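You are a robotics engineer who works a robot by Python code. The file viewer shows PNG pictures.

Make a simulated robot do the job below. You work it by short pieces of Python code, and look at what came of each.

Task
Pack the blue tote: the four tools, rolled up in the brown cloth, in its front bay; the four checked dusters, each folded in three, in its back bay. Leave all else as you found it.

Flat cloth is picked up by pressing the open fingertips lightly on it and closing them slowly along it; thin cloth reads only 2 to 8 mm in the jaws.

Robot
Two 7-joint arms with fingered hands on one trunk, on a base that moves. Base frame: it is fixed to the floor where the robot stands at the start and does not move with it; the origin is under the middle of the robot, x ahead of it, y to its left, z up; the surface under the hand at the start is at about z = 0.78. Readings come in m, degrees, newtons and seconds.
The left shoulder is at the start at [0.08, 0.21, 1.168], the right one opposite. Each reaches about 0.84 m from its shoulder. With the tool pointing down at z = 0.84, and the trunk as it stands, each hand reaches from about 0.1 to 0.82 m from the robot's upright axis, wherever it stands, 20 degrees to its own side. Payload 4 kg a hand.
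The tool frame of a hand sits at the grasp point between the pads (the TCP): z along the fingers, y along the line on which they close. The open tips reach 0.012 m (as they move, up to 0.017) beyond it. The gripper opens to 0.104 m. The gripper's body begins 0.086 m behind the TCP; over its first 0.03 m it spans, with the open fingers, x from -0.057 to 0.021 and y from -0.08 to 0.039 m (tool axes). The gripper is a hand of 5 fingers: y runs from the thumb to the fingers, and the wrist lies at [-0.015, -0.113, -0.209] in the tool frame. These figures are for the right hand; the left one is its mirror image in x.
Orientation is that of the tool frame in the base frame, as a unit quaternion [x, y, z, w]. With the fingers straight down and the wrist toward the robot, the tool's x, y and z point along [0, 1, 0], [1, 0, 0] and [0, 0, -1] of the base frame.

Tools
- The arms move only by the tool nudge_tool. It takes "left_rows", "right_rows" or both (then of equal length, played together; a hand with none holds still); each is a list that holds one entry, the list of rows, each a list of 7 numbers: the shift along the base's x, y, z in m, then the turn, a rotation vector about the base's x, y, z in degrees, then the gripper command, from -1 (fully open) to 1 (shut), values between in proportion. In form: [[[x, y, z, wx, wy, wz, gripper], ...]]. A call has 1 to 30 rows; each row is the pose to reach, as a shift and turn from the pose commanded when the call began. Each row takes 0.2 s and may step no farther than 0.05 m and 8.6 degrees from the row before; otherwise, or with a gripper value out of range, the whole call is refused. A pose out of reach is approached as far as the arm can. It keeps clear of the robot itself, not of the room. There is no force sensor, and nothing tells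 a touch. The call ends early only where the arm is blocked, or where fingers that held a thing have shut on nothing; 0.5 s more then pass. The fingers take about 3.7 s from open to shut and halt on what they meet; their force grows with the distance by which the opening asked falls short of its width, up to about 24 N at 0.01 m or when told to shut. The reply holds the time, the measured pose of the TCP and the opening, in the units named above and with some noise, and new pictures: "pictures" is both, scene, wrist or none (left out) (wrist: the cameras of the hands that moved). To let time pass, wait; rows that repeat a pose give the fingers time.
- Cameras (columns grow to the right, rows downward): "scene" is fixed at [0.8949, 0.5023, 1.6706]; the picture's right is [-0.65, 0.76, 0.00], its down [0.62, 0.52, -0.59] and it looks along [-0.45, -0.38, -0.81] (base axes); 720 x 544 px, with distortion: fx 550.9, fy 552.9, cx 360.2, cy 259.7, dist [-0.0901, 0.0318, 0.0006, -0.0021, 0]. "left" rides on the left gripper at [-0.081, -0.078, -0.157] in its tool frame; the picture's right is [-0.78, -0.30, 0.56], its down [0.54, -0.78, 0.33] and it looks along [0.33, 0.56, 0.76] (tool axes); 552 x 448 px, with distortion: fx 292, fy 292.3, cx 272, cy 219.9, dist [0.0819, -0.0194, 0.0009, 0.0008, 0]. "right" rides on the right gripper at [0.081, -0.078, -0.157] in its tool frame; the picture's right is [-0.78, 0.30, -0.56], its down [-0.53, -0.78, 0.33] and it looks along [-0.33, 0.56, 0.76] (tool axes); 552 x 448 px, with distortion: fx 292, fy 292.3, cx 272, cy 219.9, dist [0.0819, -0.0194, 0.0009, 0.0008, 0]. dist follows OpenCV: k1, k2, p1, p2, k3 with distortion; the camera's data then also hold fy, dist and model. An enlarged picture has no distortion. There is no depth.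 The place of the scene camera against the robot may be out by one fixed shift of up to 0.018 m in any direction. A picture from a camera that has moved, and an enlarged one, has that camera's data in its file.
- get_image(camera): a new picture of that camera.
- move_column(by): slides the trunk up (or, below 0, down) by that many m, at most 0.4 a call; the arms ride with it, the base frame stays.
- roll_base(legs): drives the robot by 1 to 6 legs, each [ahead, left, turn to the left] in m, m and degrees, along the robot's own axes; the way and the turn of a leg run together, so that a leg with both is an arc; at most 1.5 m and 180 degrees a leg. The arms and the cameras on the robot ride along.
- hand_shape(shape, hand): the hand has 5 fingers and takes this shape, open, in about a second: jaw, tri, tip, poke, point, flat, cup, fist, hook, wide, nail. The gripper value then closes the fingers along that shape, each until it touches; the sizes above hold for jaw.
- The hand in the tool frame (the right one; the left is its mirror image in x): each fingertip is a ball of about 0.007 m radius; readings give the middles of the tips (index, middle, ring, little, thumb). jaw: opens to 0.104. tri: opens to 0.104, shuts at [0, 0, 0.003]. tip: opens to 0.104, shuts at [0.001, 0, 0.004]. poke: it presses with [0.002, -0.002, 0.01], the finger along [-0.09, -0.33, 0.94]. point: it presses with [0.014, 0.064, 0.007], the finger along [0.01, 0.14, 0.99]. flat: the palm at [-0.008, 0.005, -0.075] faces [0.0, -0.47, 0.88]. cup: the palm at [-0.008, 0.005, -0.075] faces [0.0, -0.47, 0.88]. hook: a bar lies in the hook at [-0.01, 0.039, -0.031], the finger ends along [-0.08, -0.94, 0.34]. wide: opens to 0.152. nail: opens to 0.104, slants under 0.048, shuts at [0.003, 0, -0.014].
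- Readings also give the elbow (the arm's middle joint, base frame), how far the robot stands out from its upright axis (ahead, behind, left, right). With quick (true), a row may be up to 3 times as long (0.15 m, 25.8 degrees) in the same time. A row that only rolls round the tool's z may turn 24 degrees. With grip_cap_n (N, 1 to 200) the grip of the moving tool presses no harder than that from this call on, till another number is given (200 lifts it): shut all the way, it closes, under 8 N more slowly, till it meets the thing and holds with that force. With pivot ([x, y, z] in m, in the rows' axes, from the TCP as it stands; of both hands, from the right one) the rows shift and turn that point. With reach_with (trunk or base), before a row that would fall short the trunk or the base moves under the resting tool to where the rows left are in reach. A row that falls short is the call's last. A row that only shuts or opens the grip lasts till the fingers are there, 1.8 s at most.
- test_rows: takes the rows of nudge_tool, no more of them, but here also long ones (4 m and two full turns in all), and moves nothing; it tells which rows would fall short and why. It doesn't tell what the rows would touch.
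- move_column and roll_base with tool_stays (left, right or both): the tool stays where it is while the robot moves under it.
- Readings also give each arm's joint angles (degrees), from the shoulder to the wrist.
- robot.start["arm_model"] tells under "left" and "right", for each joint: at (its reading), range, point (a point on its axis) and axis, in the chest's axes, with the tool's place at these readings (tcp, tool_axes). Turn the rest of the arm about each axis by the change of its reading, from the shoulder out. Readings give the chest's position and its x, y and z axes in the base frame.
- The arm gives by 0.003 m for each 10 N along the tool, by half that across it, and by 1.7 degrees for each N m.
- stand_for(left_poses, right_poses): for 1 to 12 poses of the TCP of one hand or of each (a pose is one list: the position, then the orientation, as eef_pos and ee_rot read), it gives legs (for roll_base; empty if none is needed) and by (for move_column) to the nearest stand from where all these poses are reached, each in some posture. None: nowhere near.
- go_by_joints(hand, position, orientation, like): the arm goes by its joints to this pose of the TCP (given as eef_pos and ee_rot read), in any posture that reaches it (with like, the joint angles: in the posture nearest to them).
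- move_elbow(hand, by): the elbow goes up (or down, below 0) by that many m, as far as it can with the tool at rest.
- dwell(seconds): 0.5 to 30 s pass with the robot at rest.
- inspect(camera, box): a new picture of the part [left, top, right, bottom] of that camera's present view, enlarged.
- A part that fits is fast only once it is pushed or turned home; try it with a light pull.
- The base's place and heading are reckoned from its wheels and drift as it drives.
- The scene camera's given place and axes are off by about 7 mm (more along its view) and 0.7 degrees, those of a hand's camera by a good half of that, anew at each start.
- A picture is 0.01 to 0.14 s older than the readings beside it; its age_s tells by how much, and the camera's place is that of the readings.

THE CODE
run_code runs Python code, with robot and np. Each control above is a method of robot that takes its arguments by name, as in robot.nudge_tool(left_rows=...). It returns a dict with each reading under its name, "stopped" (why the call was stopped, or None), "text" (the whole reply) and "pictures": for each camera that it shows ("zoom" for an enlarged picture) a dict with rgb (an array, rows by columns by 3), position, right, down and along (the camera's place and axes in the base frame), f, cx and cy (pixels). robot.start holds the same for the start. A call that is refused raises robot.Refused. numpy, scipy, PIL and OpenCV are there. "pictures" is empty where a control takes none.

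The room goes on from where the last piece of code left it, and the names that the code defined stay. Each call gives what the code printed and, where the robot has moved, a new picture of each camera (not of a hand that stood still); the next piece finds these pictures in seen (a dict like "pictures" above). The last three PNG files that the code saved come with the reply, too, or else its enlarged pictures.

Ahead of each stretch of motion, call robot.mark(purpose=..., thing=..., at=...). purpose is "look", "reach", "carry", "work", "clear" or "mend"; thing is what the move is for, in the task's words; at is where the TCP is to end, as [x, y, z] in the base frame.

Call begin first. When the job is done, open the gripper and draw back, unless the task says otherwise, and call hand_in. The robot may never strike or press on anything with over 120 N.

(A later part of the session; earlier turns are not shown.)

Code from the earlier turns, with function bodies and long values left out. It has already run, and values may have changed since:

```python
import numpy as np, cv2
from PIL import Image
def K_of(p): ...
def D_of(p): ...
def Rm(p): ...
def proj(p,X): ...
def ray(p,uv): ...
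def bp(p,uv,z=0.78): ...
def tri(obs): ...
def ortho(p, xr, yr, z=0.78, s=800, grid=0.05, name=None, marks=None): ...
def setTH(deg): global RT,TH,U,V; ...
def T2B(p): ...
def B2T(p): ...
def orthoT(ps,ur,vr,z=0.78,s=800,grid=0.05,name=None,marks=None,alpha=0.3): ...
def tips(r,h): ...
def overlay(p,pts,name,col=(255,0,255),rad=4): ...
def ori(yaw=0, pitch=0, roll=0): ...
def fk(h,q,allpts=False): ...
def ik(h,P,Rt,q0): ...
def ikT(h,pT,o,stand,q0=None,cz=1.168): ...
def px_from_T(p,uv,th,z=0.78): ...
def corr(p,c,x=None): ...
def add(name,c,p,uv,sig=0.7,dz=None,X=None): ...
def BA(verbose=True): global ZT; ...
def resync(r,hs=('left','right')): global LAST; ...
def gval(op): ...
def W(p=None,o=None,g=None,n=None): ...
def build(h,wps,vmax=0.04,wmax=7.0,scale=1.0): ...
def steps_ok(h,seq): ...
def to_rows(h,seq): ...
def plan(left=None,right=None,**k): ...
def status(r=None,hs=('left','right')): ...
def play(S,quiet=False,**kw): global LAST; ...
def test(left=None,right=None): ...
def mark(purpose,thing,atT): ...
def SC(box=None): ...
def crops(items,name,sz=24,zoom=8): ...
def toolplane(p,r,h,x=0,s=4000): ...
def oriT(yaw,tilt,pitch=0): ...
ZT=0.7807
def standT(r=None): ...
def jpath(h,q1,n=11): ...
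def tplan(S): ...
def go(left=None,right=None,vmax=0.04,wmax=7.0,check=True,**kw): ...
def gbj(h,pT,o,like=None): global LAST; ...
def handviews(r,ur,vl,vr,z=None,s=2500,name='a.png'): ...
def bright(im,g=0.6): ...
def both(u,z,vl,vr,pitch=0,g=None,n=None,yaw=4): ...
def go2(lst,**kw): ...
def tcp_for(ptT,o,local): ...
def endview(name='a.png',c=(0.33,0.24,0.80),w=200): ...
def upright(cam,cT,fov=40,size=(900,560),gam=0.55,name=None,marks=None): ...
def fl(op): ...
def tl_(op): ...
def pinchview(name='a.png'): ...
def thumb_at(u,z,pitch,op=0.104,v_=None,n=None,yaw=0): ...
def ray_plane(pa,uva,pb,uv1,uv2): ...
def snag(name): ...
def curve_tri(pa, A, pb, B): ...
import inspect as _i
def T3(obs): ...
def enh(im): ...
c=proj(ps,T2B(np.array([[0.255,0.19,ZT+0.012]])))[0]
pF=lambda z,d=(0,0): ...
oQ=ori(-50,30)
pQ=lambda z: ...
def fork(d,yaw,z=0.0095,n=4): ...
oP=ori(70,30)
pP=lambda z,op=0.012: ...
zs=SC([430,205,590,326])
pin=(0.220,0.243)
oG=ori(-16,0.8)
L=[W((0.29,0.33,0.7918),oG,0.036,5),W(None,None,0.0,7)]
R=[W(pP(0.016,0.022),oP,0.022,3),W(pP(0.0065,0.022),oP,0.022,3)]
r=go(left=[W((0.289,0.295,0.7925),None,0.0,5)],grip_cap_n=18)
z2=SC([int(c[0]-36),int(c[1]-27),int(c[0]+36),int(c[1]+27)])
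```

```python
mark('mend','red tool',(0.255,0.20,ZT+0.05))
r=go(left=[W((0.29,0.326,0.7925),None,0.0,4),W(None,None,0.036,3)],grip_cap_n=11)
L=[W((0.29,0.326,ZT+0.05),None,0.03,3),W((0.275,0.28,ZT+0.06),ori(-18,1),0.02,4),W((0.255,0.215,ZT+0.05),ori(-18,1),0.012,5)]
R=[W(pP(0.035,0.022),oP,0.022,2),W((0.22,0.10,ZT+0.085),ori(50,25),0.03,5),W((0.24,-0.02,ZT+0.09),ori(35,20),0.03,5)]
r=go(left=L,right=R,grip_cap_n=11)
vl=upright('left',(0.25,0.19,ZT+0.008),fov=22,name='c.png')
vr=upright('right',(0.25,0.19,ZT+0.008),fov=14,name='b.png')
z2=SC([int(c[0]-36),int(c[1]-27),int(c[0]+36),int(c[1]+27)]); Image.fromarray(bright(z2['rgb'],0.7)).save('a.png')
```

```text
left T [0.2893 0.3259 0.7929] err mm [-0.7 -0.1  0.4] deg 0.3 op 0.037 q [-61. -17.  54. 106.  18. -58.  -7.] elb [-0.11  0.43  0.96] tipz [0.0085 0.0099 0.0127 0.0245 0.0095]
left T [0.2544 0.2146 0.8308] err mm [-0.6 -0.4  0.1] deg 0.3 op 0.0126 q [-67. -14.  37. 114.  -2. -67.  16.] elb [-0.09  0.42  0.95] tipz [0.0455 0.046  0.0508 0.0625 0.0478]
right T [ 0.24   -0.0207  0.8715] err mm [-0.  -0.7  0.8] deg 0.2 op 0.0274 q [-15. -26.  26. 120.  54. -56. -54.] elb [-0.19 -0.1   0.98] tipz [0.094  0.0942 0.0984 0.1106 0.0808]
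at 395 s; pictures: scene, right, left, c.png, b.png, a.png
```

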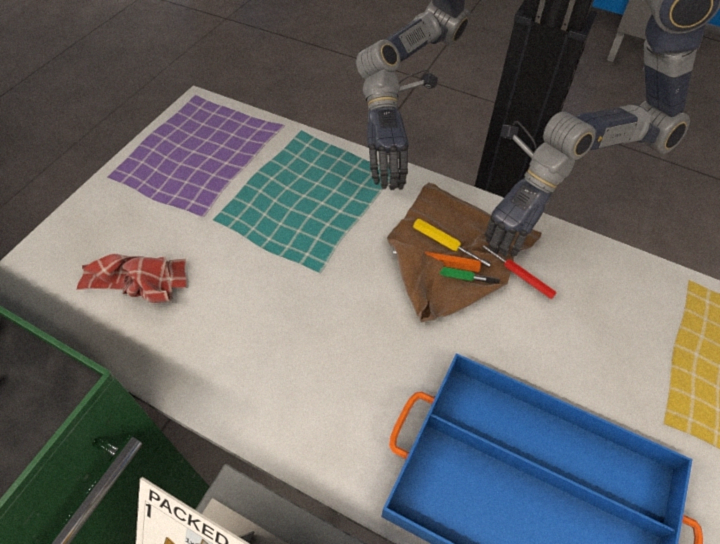

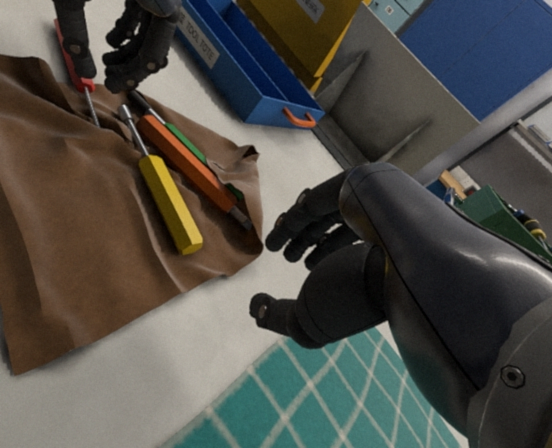

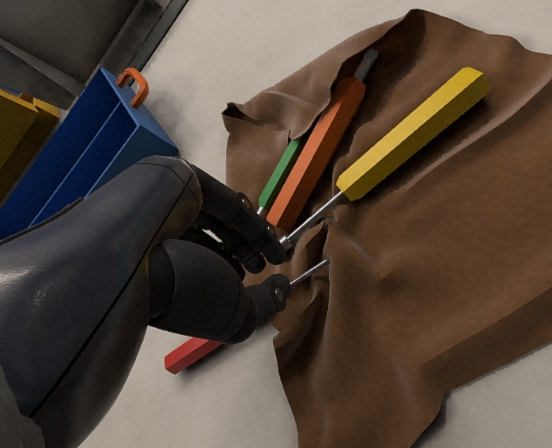

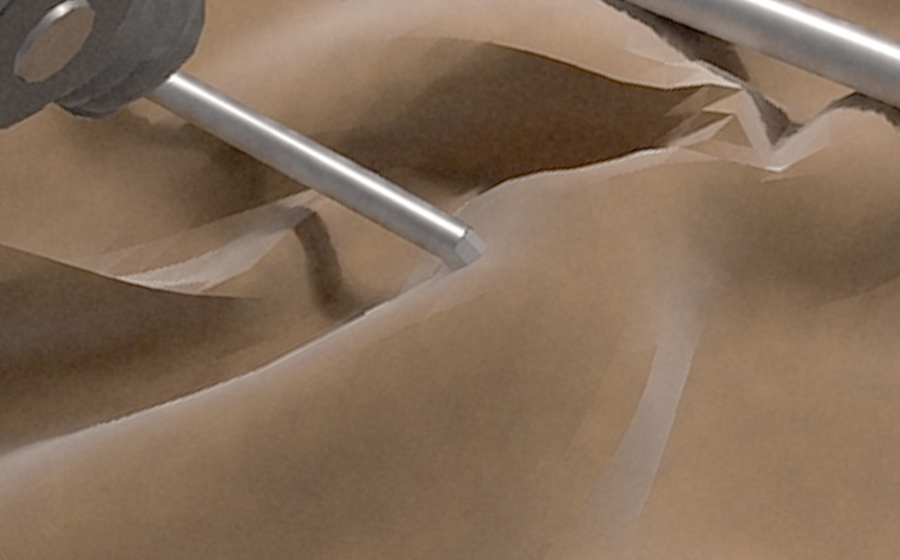

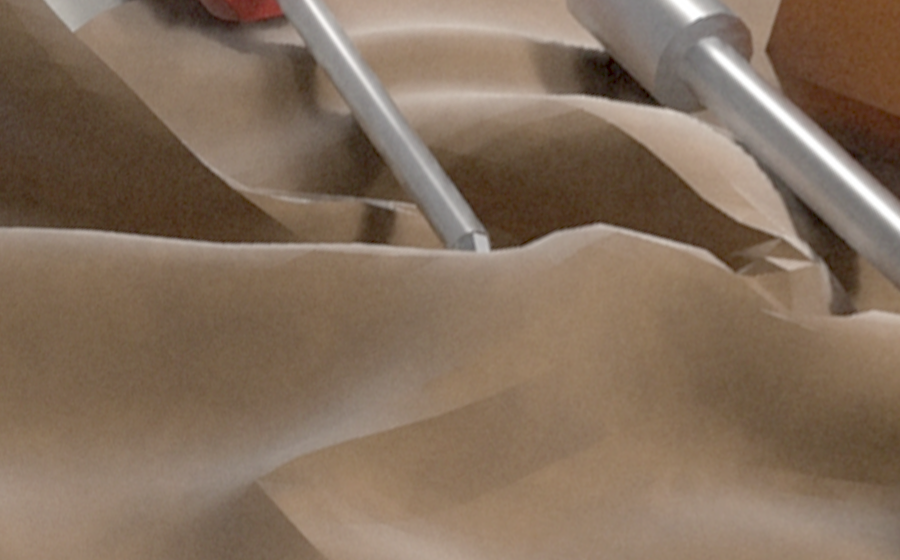

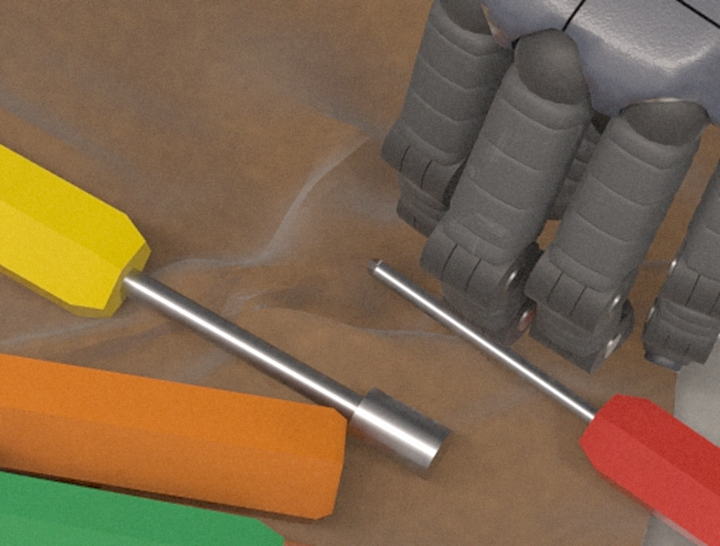

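```python
X,res=tri([(vl,(466,245)),(vr,(468,242)),(z2,(378,268))]); se=B2T(X); print(se-[0,0,ZT],res)
X2,res=tri([(vl,(165,90)),(vl,(165,90)),(z2,(378+0.75*217,268+0.75*150))]); 
print(B2T(bp(z2,np.array([[378,268],[595,418]]),z=se[2])))
print(B2T(bp(vl,np.array([[466,245],[165,90]]),z=se[2])))
```

```text
[0.2519 0.1904 0.0116] [np.float64(0.0013193083085541943), np.float64(0.000423973535970895), np.float64(0.001697977453526763)]
[[0.2513 0.192  0.7923]
 [0.2668 0.2442 0.7923]]
[[0.2522 0.1891 0.7923]
 [0.2604 0.2215 0.7923]]
at 395 s; pictures: none, as the robot has not moved
```

```python
oH=ori(-15,0.5)
r=go(left=[W((0.2505,0.187,ZT+0.03),oH,0.009,4),W((0.2505,0.187,0.7935),oH,0.009,5),W((0.2505,0.187,0.7855),oH,0.009,4),W(None,None,None,2)],grip_cap_n=24)
print(B2T(tips(r,'left'))-[0,0,ZT])
vl=upright('left',(0.25,0.187,ZT+0.008),fov=22,name='c.png')
vr=upright('right',(0.25,0.187,ZT+0.008),fov=14,name='b.png')
```

```text
left T [0.251  0.1858 0.7913] err mm [ 0.5 -1.2  5.8] deg 0.7 op 0.0107 q [-68. -12.  30. 106. -10. -61.  28.] elb [-0.09  0.42  0.95] tipz [0.0074 0.0069 0.0104 0.0226 0.0099]
[[0.2587 0.1778 0.0074]
 [0.2641 0.1939 0.0069]
 [0.2651 0.2104 0.0104]
 [0.2711 0.2246 0.0226]
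 [0.2415 0.1877 0.0099]]
at 398 s; pictures: scene, left, c.png, b.png
```

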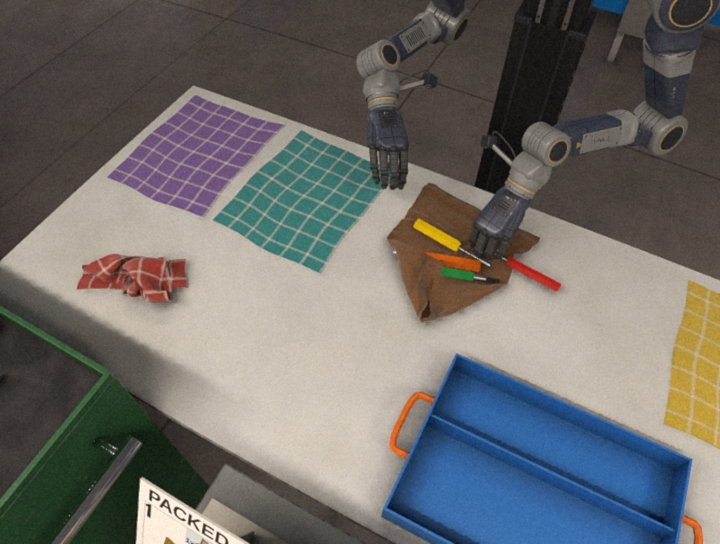

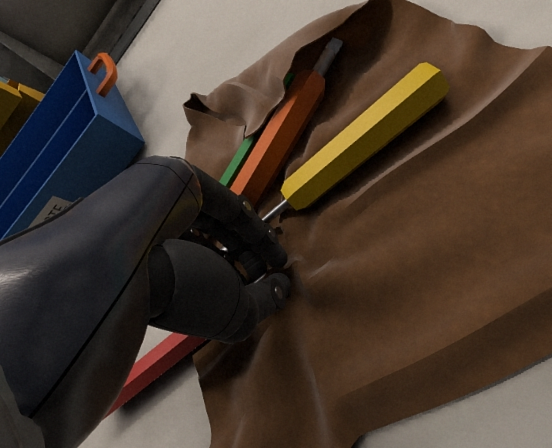

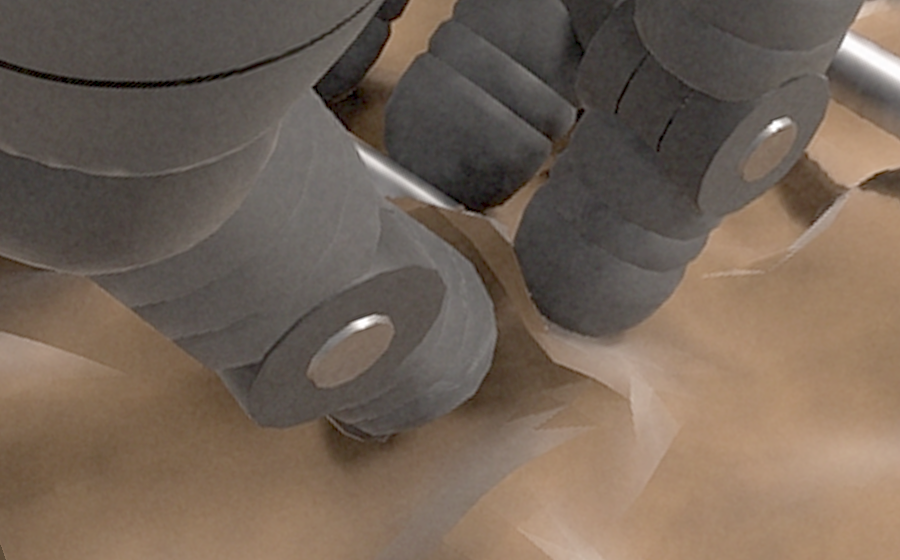

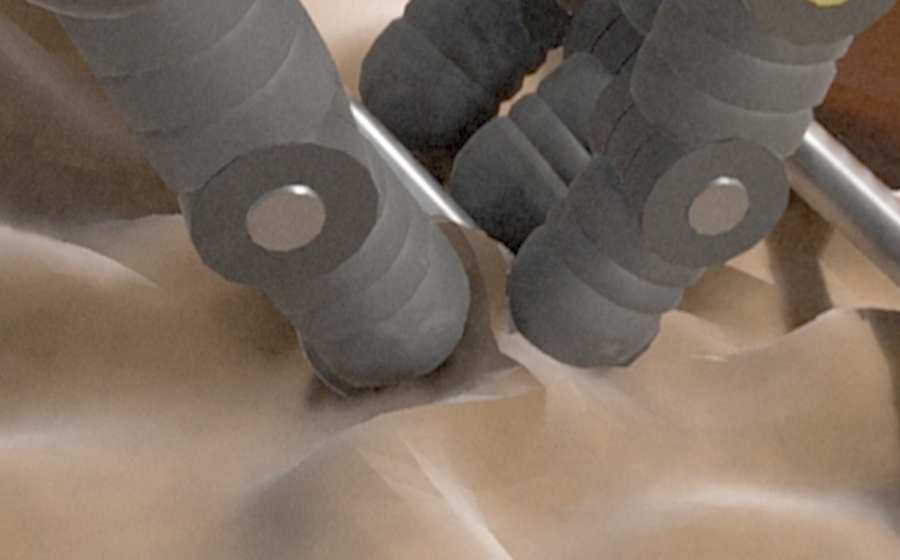

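```python
oH2=ori(-15,6)
r=go(left=[W((0.2505,0.188,0.7795),oH2,0.009,4),W(None,None,0.02,5),W(None,None,None,2)],grip_cap_n=24)
print(B2T(tips(r,'left'))-[0,0,ZT])
vl=upright('left',(0.25,0.187,ZT+0.008),fov=22,name='c.png')
vr=upright('right',(0.25,0.187,ZT+0.008),fov=14,name='b.png')
```

```text
left T [0.2483 0.1861 0.7901] err mm [-2.2 -1.9 10.6] deg 0.6 op 0.0215 q [-71. -17.  28. 107. -16. -54.  36.] elb [-0.09  0.45  0.96] tipz [0.0085 0.0081 0.0108 0.0233 0.008 ]
[[0.2601 0.1761 0.0085]
 [0.268  0.1925 0.0081]
 [0.2682 0.2086 0.0108]
 [0.2723 0.2244 0.0233]
 [0.2406 0.1878 0.008 ]]
at 401 s; pictures: scene, left, c.png, b.png
```

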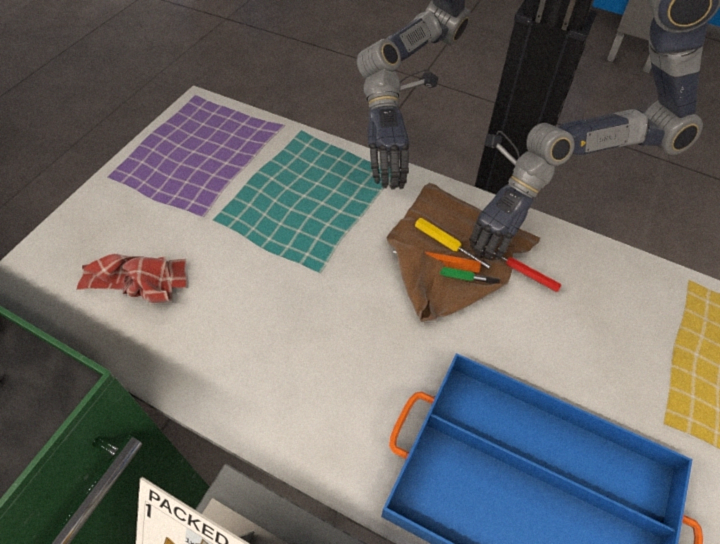

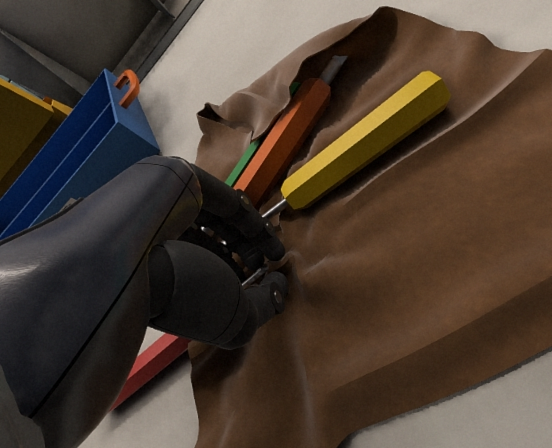

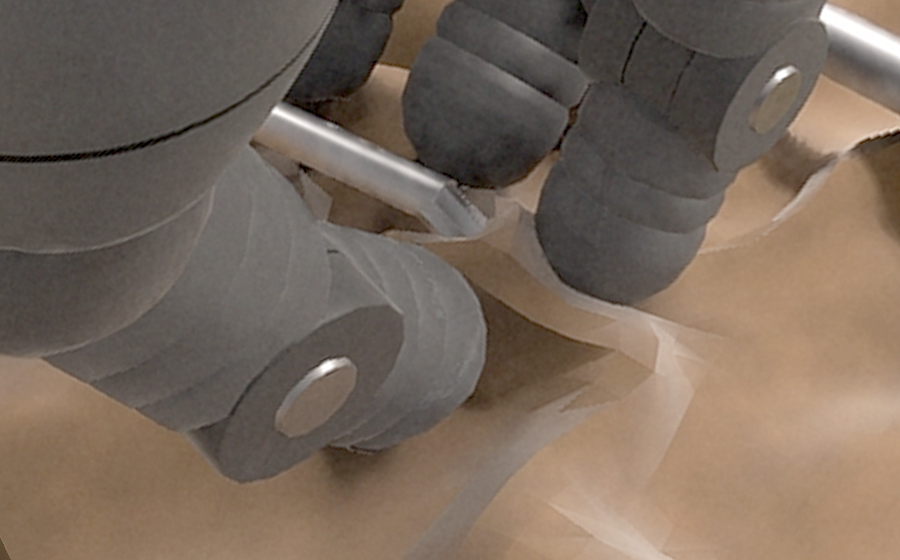

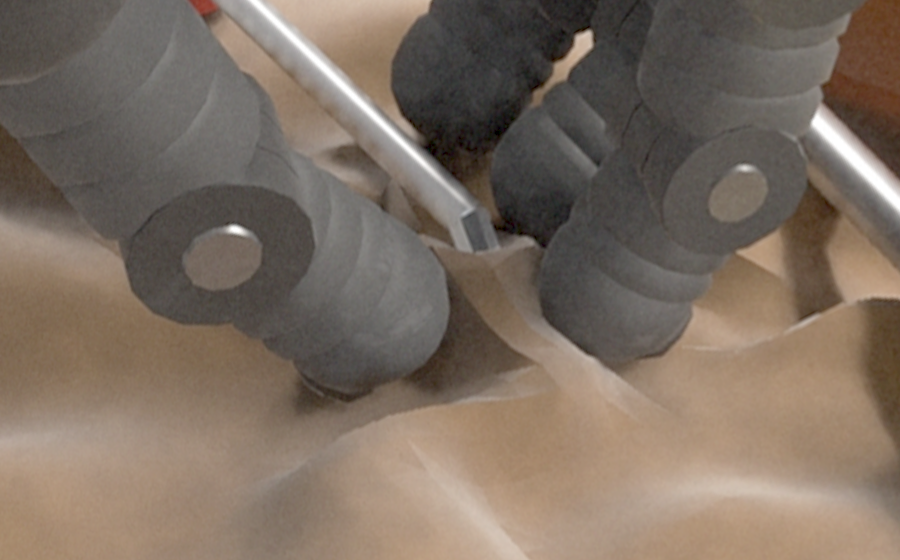

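```python
r=go(left=[W((0.2525,0.188,0.7775),oH2,0.04,7),W(None,None,None,2)],grip_cap_n=24)
print(B2T(tips(r,'left'))-[0,0,ZT])
vl=upright('left',(0.25,0.187,ZT+0.008),fov=22,name='c.png')
vr=upright('right',(0.25,0.187,ZT+0.008),fov=14,name='b.png')
```

```text
left T [0.2534 0.1842 0.7893] err mm [ 0.9 -3.8 11.8] deg 1.3 op 0.0215 q [-71. -17.  28. 106. -16. -53.  37.] elb [-0.09  0.44  0.96] tipz [0.008  0.0075 0.0103 0.0217 0.0087]
[[0.262  0.1758 0.008 ]
 [0.2731 0.1906 0.0075]
 [0.2725 0.207  0.0103]
 [0.276  0.223  0.0217]
 [0.2454 0.1839 0.0087]]
at 404 s; pictures: scene, left, c.png, b.png
```

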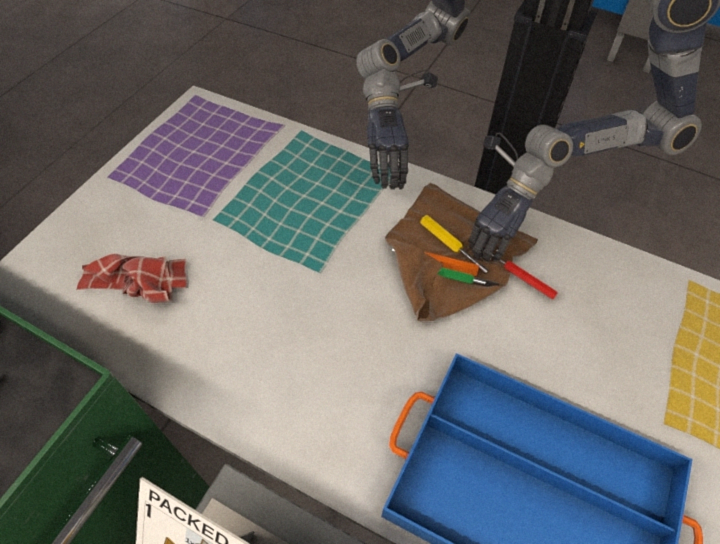

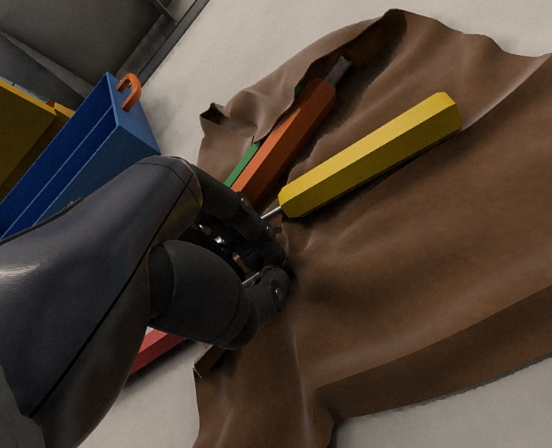

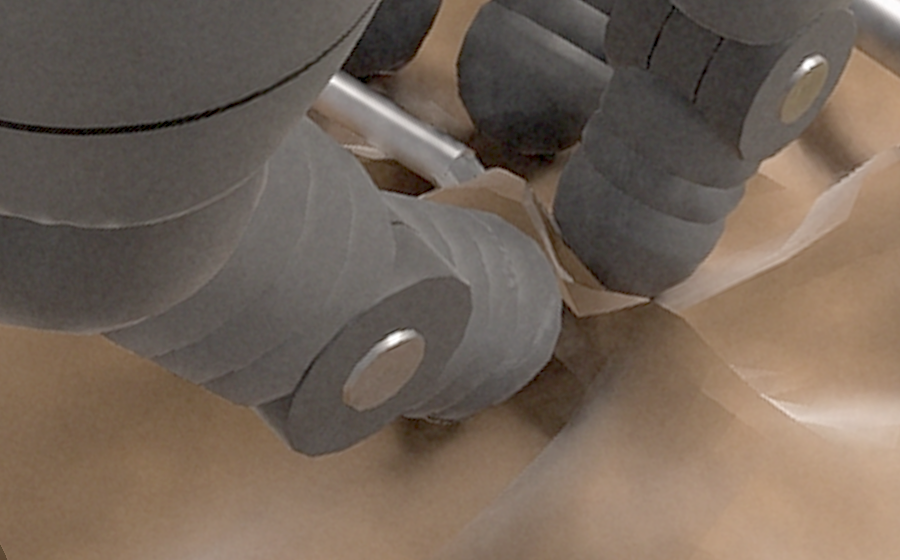

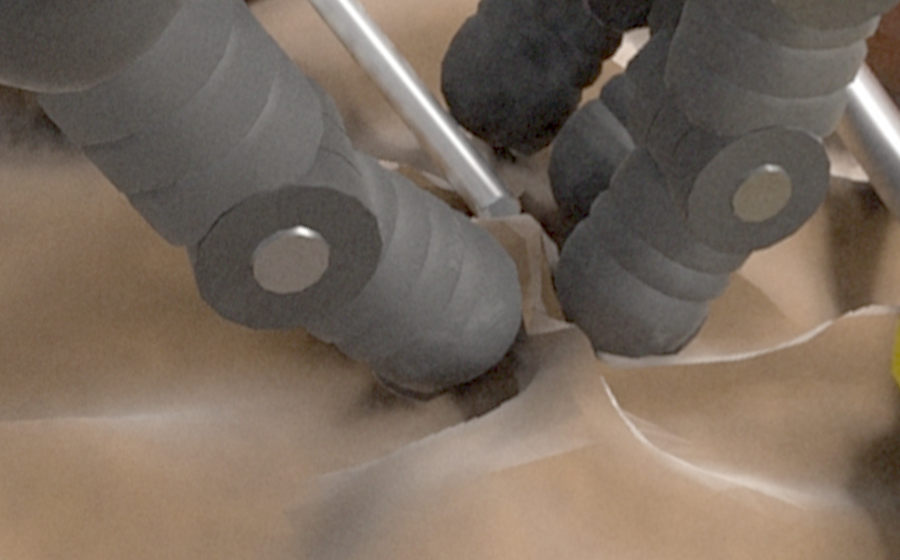

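```python
r=go(left=[W((0.252,0.186,0.7905),ori(-15,3),0.04,4),W(None,None,0.04,3),W((0.252,0.19,ZT+0.04),ori(-15,1),0.03,3)],grip_cap_n=24)
vl=upright('left',(0.25,0.187,ZT+0.008),fov=22,name='c.png')
vr=upright('right',(0.25,0.187,ZT+0.008),fov=14,name='b.png')
z2=SC([int(c[0]-36),int(c[1]-27),int(c[0]+36),int(c[1]+27)]); Image.fromarray(bright(z2['rgb'],0.7)).save('a.png')
```

```text
left T [0.2515 0.1904 0.8214] err mm [-0.5  0.4  0.7] deg 0.1 op 0.0296 q [-69. -12.  33. 112.  -9. -67.  25.] elb [-0.09  0.42  0.95] tipz [0.0372 0.0368 0.0406 0.0529 0.0369]
at 406 s; pictures: scene, left, c.png, b.png, a.png
```

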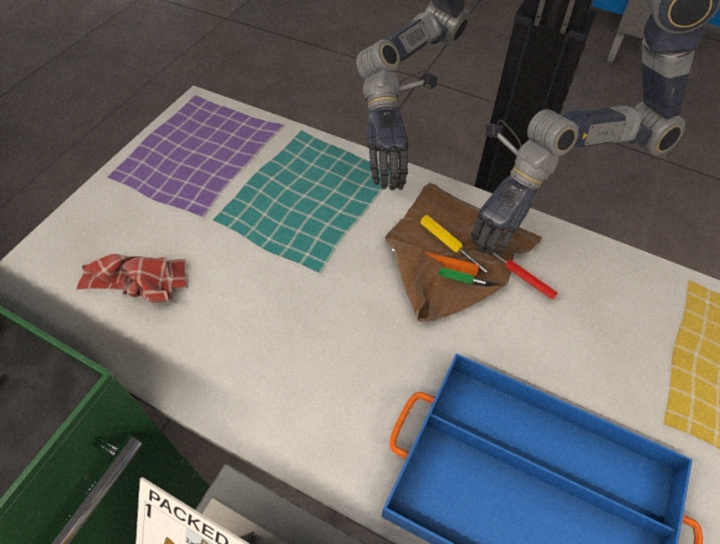

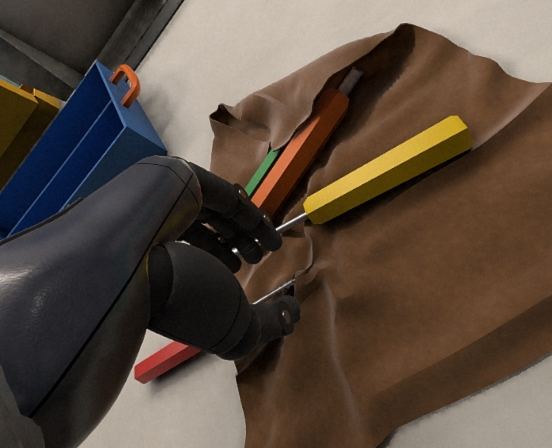

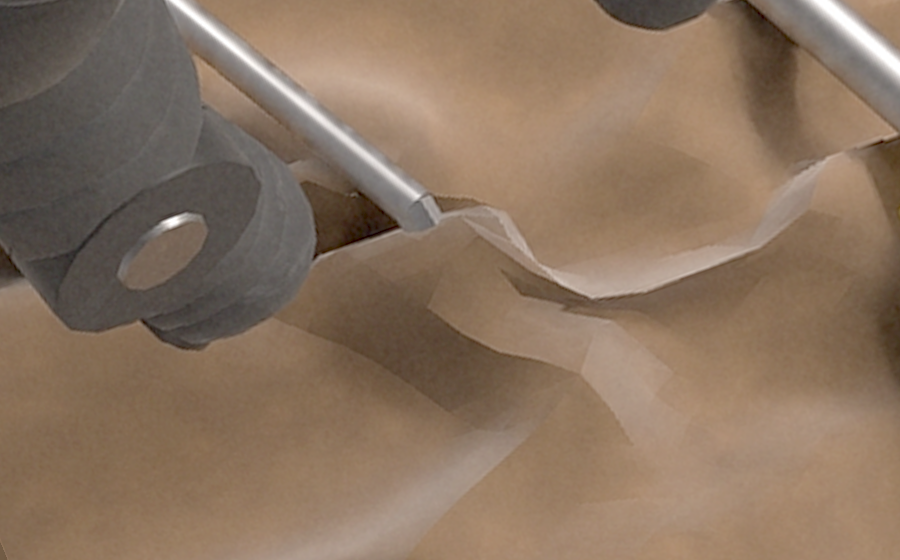

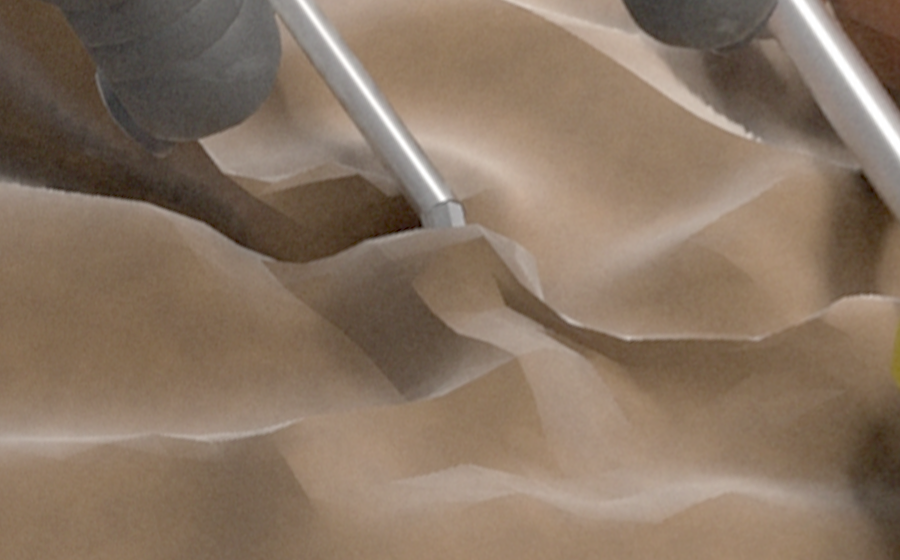

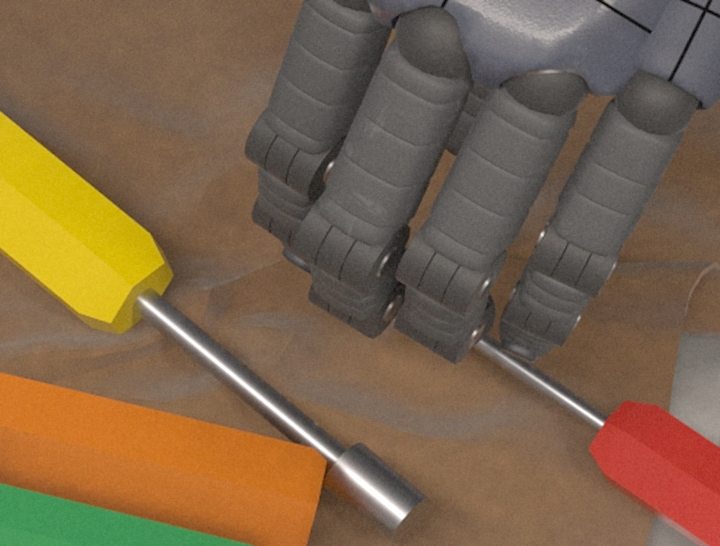

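```python
print(T3([(vl,(420,207)),(vr,(442,210))]), T3([(vl,(468,215)),(vr,(476,228))]))
print(B2T(bp(vl,np.array([[420,207],[185,5]]),z=ZT+0.0115)))
print(B2T(bp(z2,np.array([[485,345],[602,428],[145,295],[405,510]]),z=ZT+0.012)))
```

```text
(array([0.2533, 0.1922, 0.0117]), array([0.0002, 0.0002])) (array([0.2544, 0.1879, 0.0118]), array([0.0005, 0.0005]))
[[0.2537 0.1922 0.7922]
 [0.263  0.2237 0.7922]]
[[0.2601 0.2183 0.7927]
 [0.2688 0.2463 0.7927]
 [0.2809 0.152  0.7927]
 [0.3068 0.218  0.7927]]
at 406 s; pictures: none, as the robot has not moved
```

```python
src=_i.getsource(play).replace('>0.015','>ETOL'); ETOL=0.03; exec(src)
oH=ori(-35,6)
r=go(left=[W((0.2518,0.187,ZT+0.028),oH,0.005,6),W((0.2518,0.187,0.7935),oH,0.005,5),W((0.2518,0.188,0.7745),oH,0.005,6),W(None,None,None,2)],grip_cap_n=24)
ETOL=0.015
print(B2T(tips(r,'left'))-[0,0,ZT])
vl=upright('left',(0.254,0.188,ZT+0.008),fov=22,name='c.png')
vr=upright('right',(0.254,0.188,ZT+0.008),fov=14,name='b.png')
```

```text
left T [0.2509 0.1858 0.7915] err mm [-0.9 -2.2 17. ] deg 1.1 op 0.0078 q [-72. -19.  39. 106.  11. -47.   1.] elb [-0.09  0.45  0.96] tipz [0.0078 0.0077 0.0109 0.0238 0.0087]
[[0.255  0.1757 0.0078]
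 [0.2653 0.1892 0.0077]
 [0.2695 0.2058 0.0109]
 [0.2807 0.218  0.0238]
 [0.2458 0.1903 0.0087]]
at 411 s; pictures: scene, left, c.png, b.png
```

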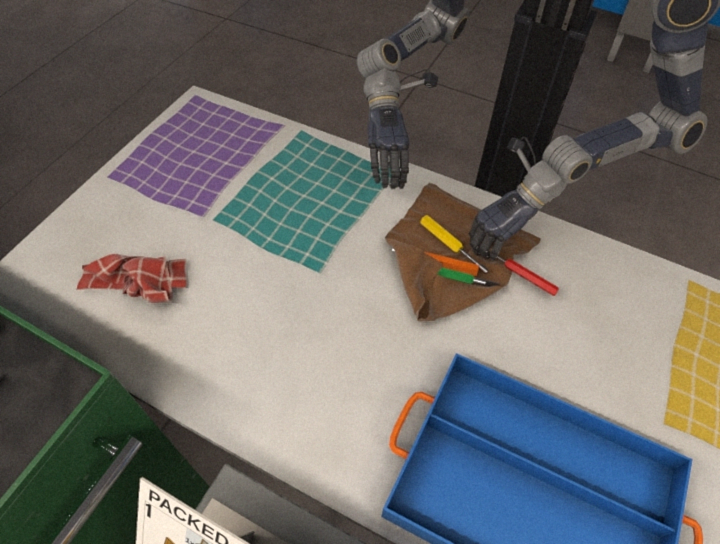

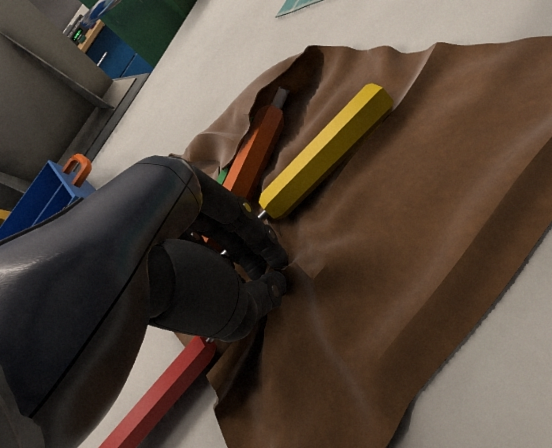

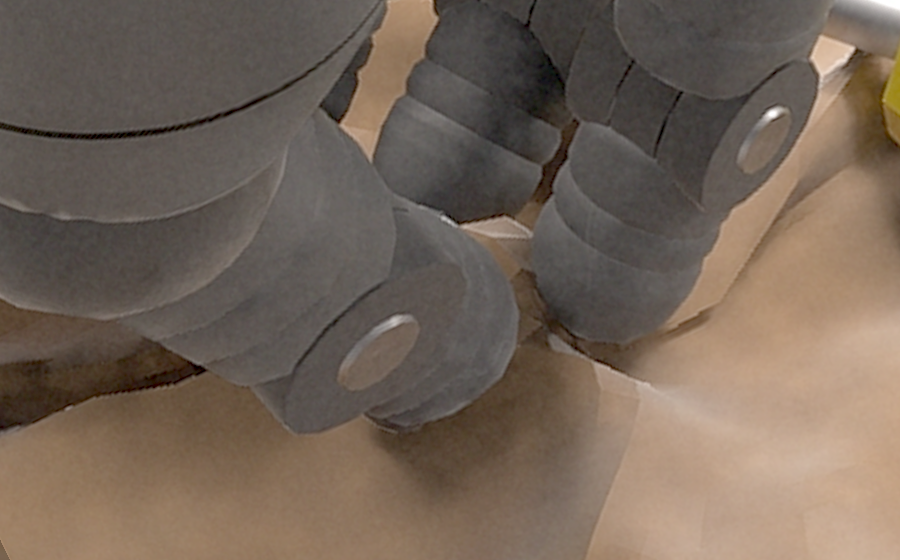

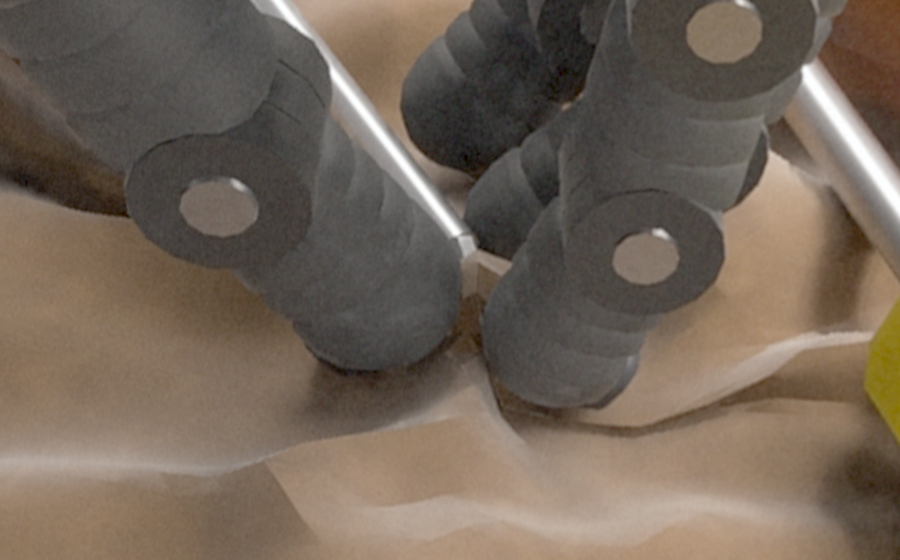

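```python
ETOL=0.03
r=go(left=[W((0.2518,0.187,0.7935),oH,0.005,3),W((0.254,0.195,ZT+0.04),oH,0.02,3),W((0.28,0.29,ZT+0.075),ori(-20,3),0.04,4)],grip_cap_n=24)
ETOL=0.015
vl=upright('left',(0.254,0.188,ZT+0.008),fov=18,name='c.png')
zs=SC([350,170,600,359]); Image.fromarray(bright(zs['rgb'],0.7)).save('a.png')
orthoT([zs],(0.1,0.5),(-0.04,0.4),z=ZT+0.008,s=2000,grid=0.02,name='b.png',alpha=0.15)
print(robot.start['arm_model']['left'].keys() if isinstance(robot.start['arm_model']['left'],dict) else '')
print([j['range'] for j in robot.start['arm_model']['left']['joints']] if 'joints' in robot.start['arm_model']['left'] else robot.start['arm_model']['left'])
```

```text
left T [0.2793 0.2903 0.8564] err mm [-0.7  0.3  0.7] deg 0.1 op 0.0389 q [-66. -17.  55. 117.  17. -67.  -4.] elb [-0.1   0.43  0.96] tipz [0.0735 0.0726 0.0762 0.0894 0.0708]
dict_keys(['at', 'range', 'point', 'axis', 'slides', 'tcp', 'tool_axes'])
{'at': [85.87, 38.88, -68.06, 130.09, 41.52, -97.2, 13.51], 'range': [[-107.0, 107.0], [-66.0, 124.0], [-147.0, 147.0], [2.0, 147.0], [-164.0, 164.0], [-115.0, 115.0], [-172.0, 172.0]], 'point': [[0.0774, 0.209, 0.0704], [0.0776, 0.209, 0.0004], [0.0818, 0.2654, -0.0696], [0.0727, 0.3926, -0.2377], [0.1264, 0.3578, -0.1633], [0.2678, 0.3102, -0.0242], [0.3101, 0.3103, -0.08]], 'axis': [[-0.0021, -0.0008, 1.0], [0.9974, -0.0721, 0.002], [-0.0469, -0.6267, 0.7779], [0.3218, -0.7467, -0.5822], [-0.6933, 0.233, -0.682], [-0.1866, -0.9721, -0.1424], [-0.6037, -0.0009, 0.7972]], 'slides': [False, False, False, False, False, False, False], 'tcp': [0.3818, 0.2955, -0.2332], 'tool_axes': [[0.0003, 1.0, 0.0014], [1.0, -0.0003, 0.0023], [0.0023, 0.0014, -1.0]]}
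at 414 s; pictures: scene, left, c.png, a.png, b.png
```

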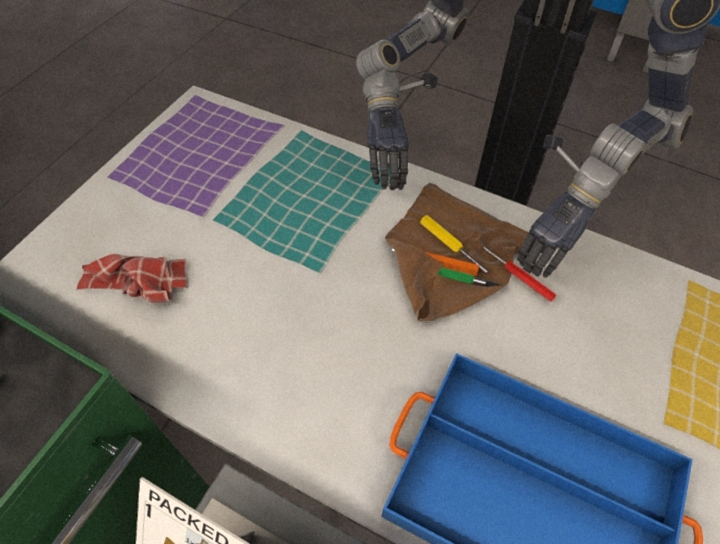

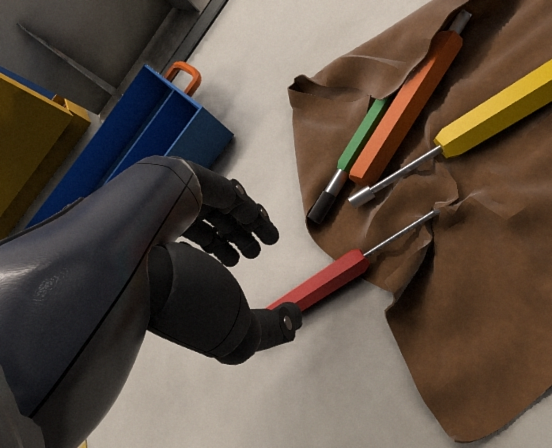

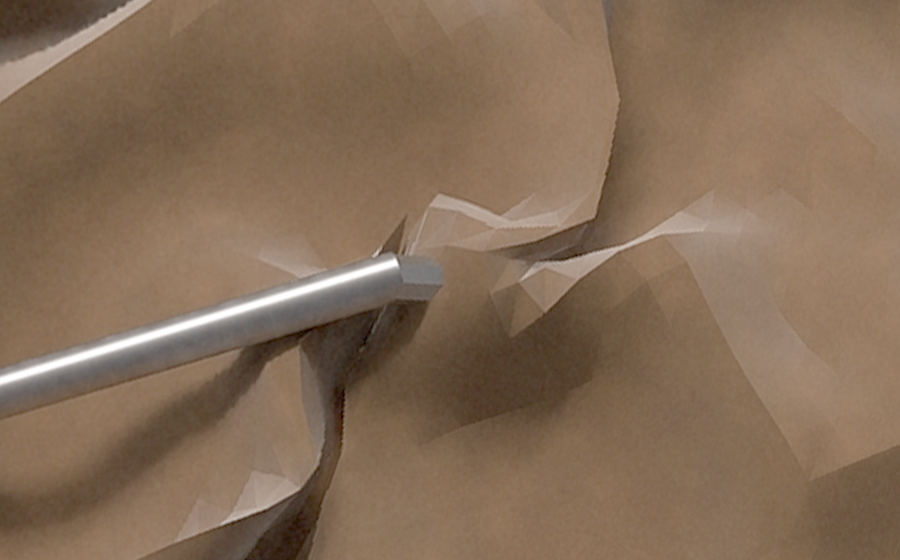

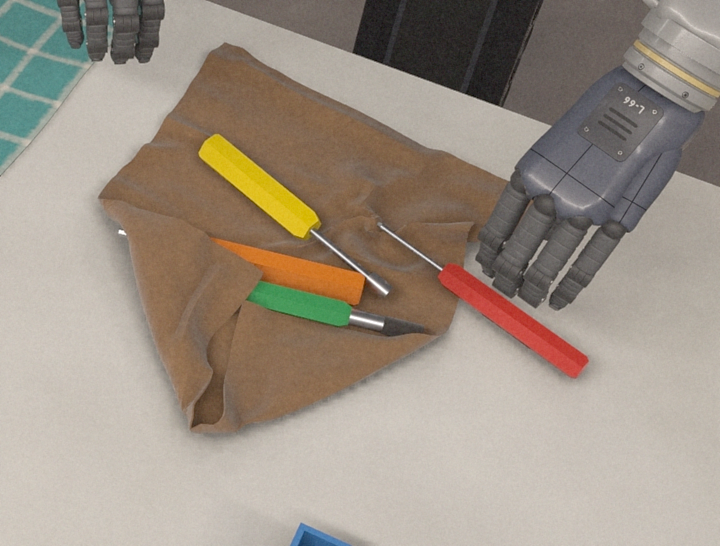

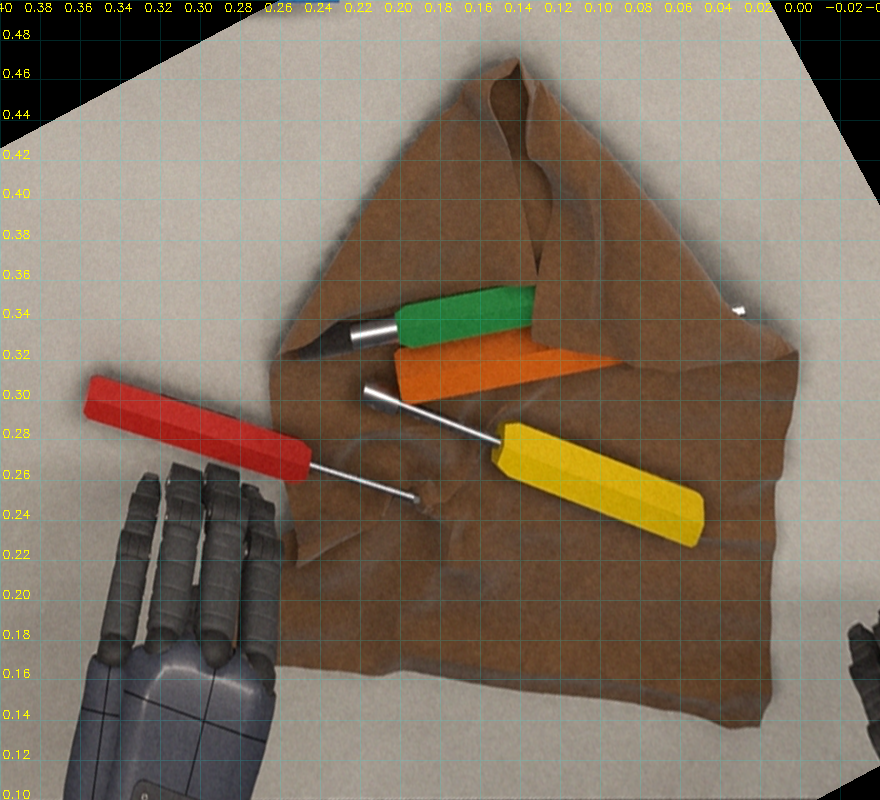

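```python
HK=np.array([0.250,0.188])
def arcW(phis,rad,z,yawoff,pitch=0.8,roll=0,n=None):
    return [W((HK[0]+rad*np.cos(np.radians(p)),HK[1]+rad*np.sin(np.radians(p)),z),ori(p+yawoff,pitch,roll),0.0,n) for p in phis]
print('left CW'); t=test(left=arcW(np.arange(73,-95,-12),0.10,0.83,-90))
print('left CCW'); t=test(left=arcW(np.arange(73,275,14),0.10,0.81,-90))
```

```text
left CW
every row is in reach
left fingertips at the last pose, as now bent (base frame): [[0.208, 0.142, 0.827], [0.214, 0.126, 0.827], [0.218, 0.11, 0.831], [0.222, 0.096, 0.843], [0.261, 0.155, 0.827]]
left CCW
left hand would fall short: row 14, 15 (row 14: the arm would meet the other arm; short by 0.023 m and 328.0 degrees; another posture of the arm reaches the last pose; with reach_with the robot looks for a place from which the rows are in reach)
left fingertips at the last pose, as now bent (base frame): [[0.194, 0.142, 0.807], [0.198, 0.125, 0.807], [0.2, 0.108, 0.811], [0.201, 0.094, 0.823], [0.249, 0.147, 0.807]]
at 414 s; pictures: scene
```

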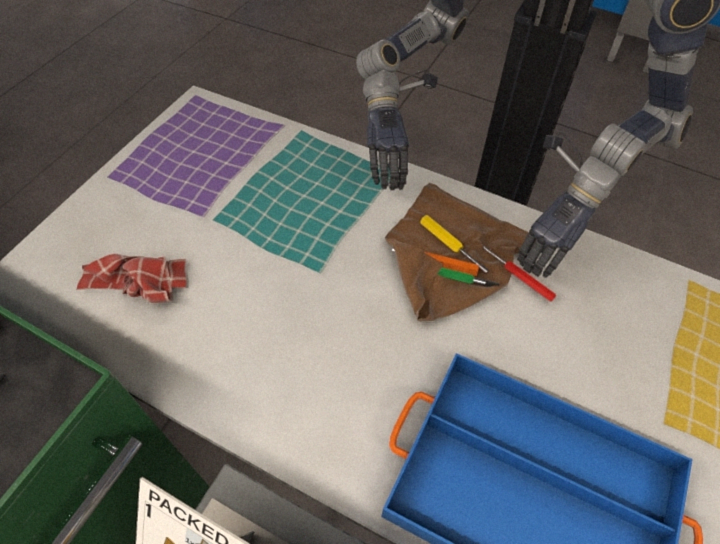

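```python
vr=upright('right',(0.34,0.09,ZT+0.025),fov=36,name='b.png')
vl=upright('left',(0.35,0.11,ZT+0.025),fov=30,name='c.png')
ps=SC(); c3=proj(ps,T2B(np.array([[0.36,0.10,ZT+0.02]])))[0]
zs=SC([int(c3[0]-56),int(c3[1]-42),int(c3[0]+56),int(c3[1]+42)]); Image.fromarray(enh(zs['rgb'])).save('a.png')
```

```text
at 414 s; pictures: b.png, c.png, a.png
```

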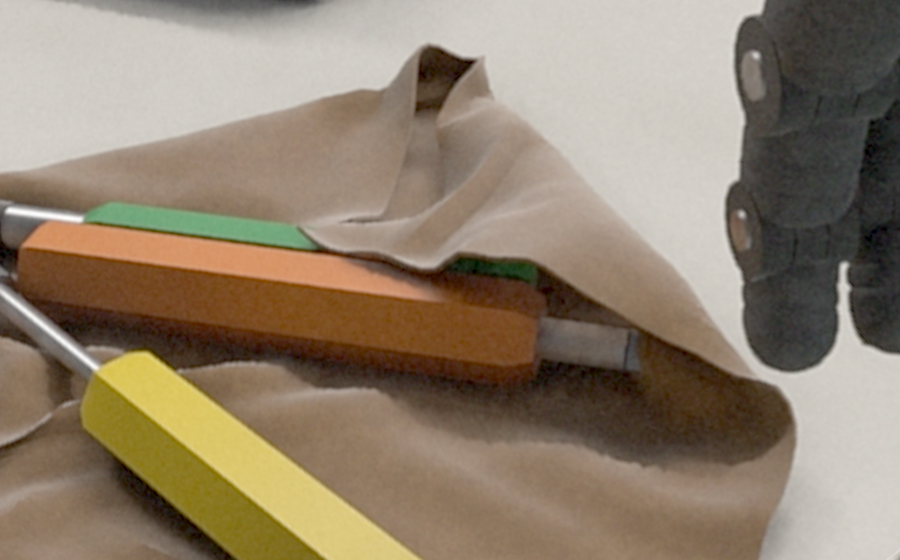

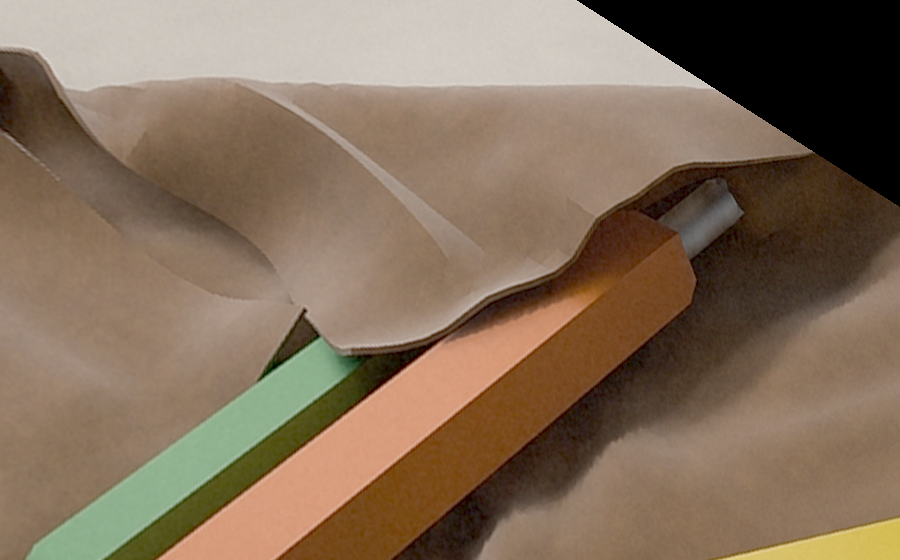

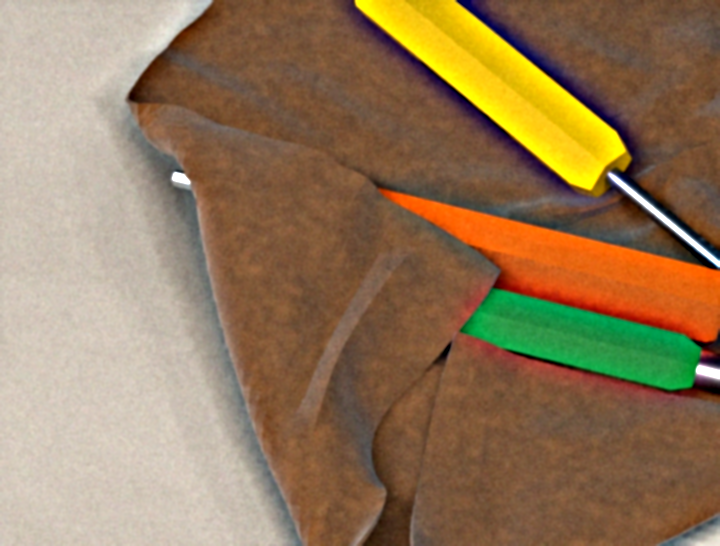

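```python
print(curve_tri(vl,[(340,350),(400,347),(440,335),(490,297),(565,268),(595,220),(680,168),(810,153)],vr,[(297,226),(325,247),(375,253),(430,270),(460,255),(520,260),(600,303),(720,370),(780,390)]).round(4))
print('corner',T3([(vl,(340,350)),(vr,(297,226)),(zs,(499,270))]))
print('Lcorner',T3([(vl,(303,309)),(zs,(461,330))]))
print('orange sh',T3([(vl,(690,245)),(vr,(540,340))]))
```

```text
[[ 0.3571  0.1294  0.0136  0.    ]
 [ 0.3415  0.1271  0.025   0.    ]
 [ 0.332   0.1257  0.0342  0.    ]
 [ 0.3408  0.1082  0.0266  0.    ]
 [ 0.3371  0.0944  0.0286  0.    ]
 [ 0.3396  0.0856  0.0335  0.    ]
 [ 0.3862  0.0153 -0.017   0.    ]
 [ 0.3349  0.0349  0.0278  0.    ]]
corner (array([0.3448, 0.1366, 0.0267]), array([0.0006, 0.0011, 0.001 ]))
Lcorner (array([0.3645, 0.1334, 0.0195]), array([0.0012, 0.0012]))
orange sh (array([0.3357, 0.0641, 0.0183]), array([0.0007, 0.0007]))
at 414 s; pictures: none, as the robot has not moved
```

```python
ps=[corr(robot.get_image(camera=h)['pictures'][h],h) for h in ('left','right')]
zs=SC([350,170,600,359])
ims=[orthoT([p],(0.2,0.38),(0.0,0.28),z=ZT+0.0245,s=2500,grid=0.02,alpha=0.2) for p in (ps[0],ps[1],zs)]
Image.fromarray(np.vstack([bright(i,0.75) for i in ims])).save('a.png')
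```

```text
at 414 s; pictures: a.png
```

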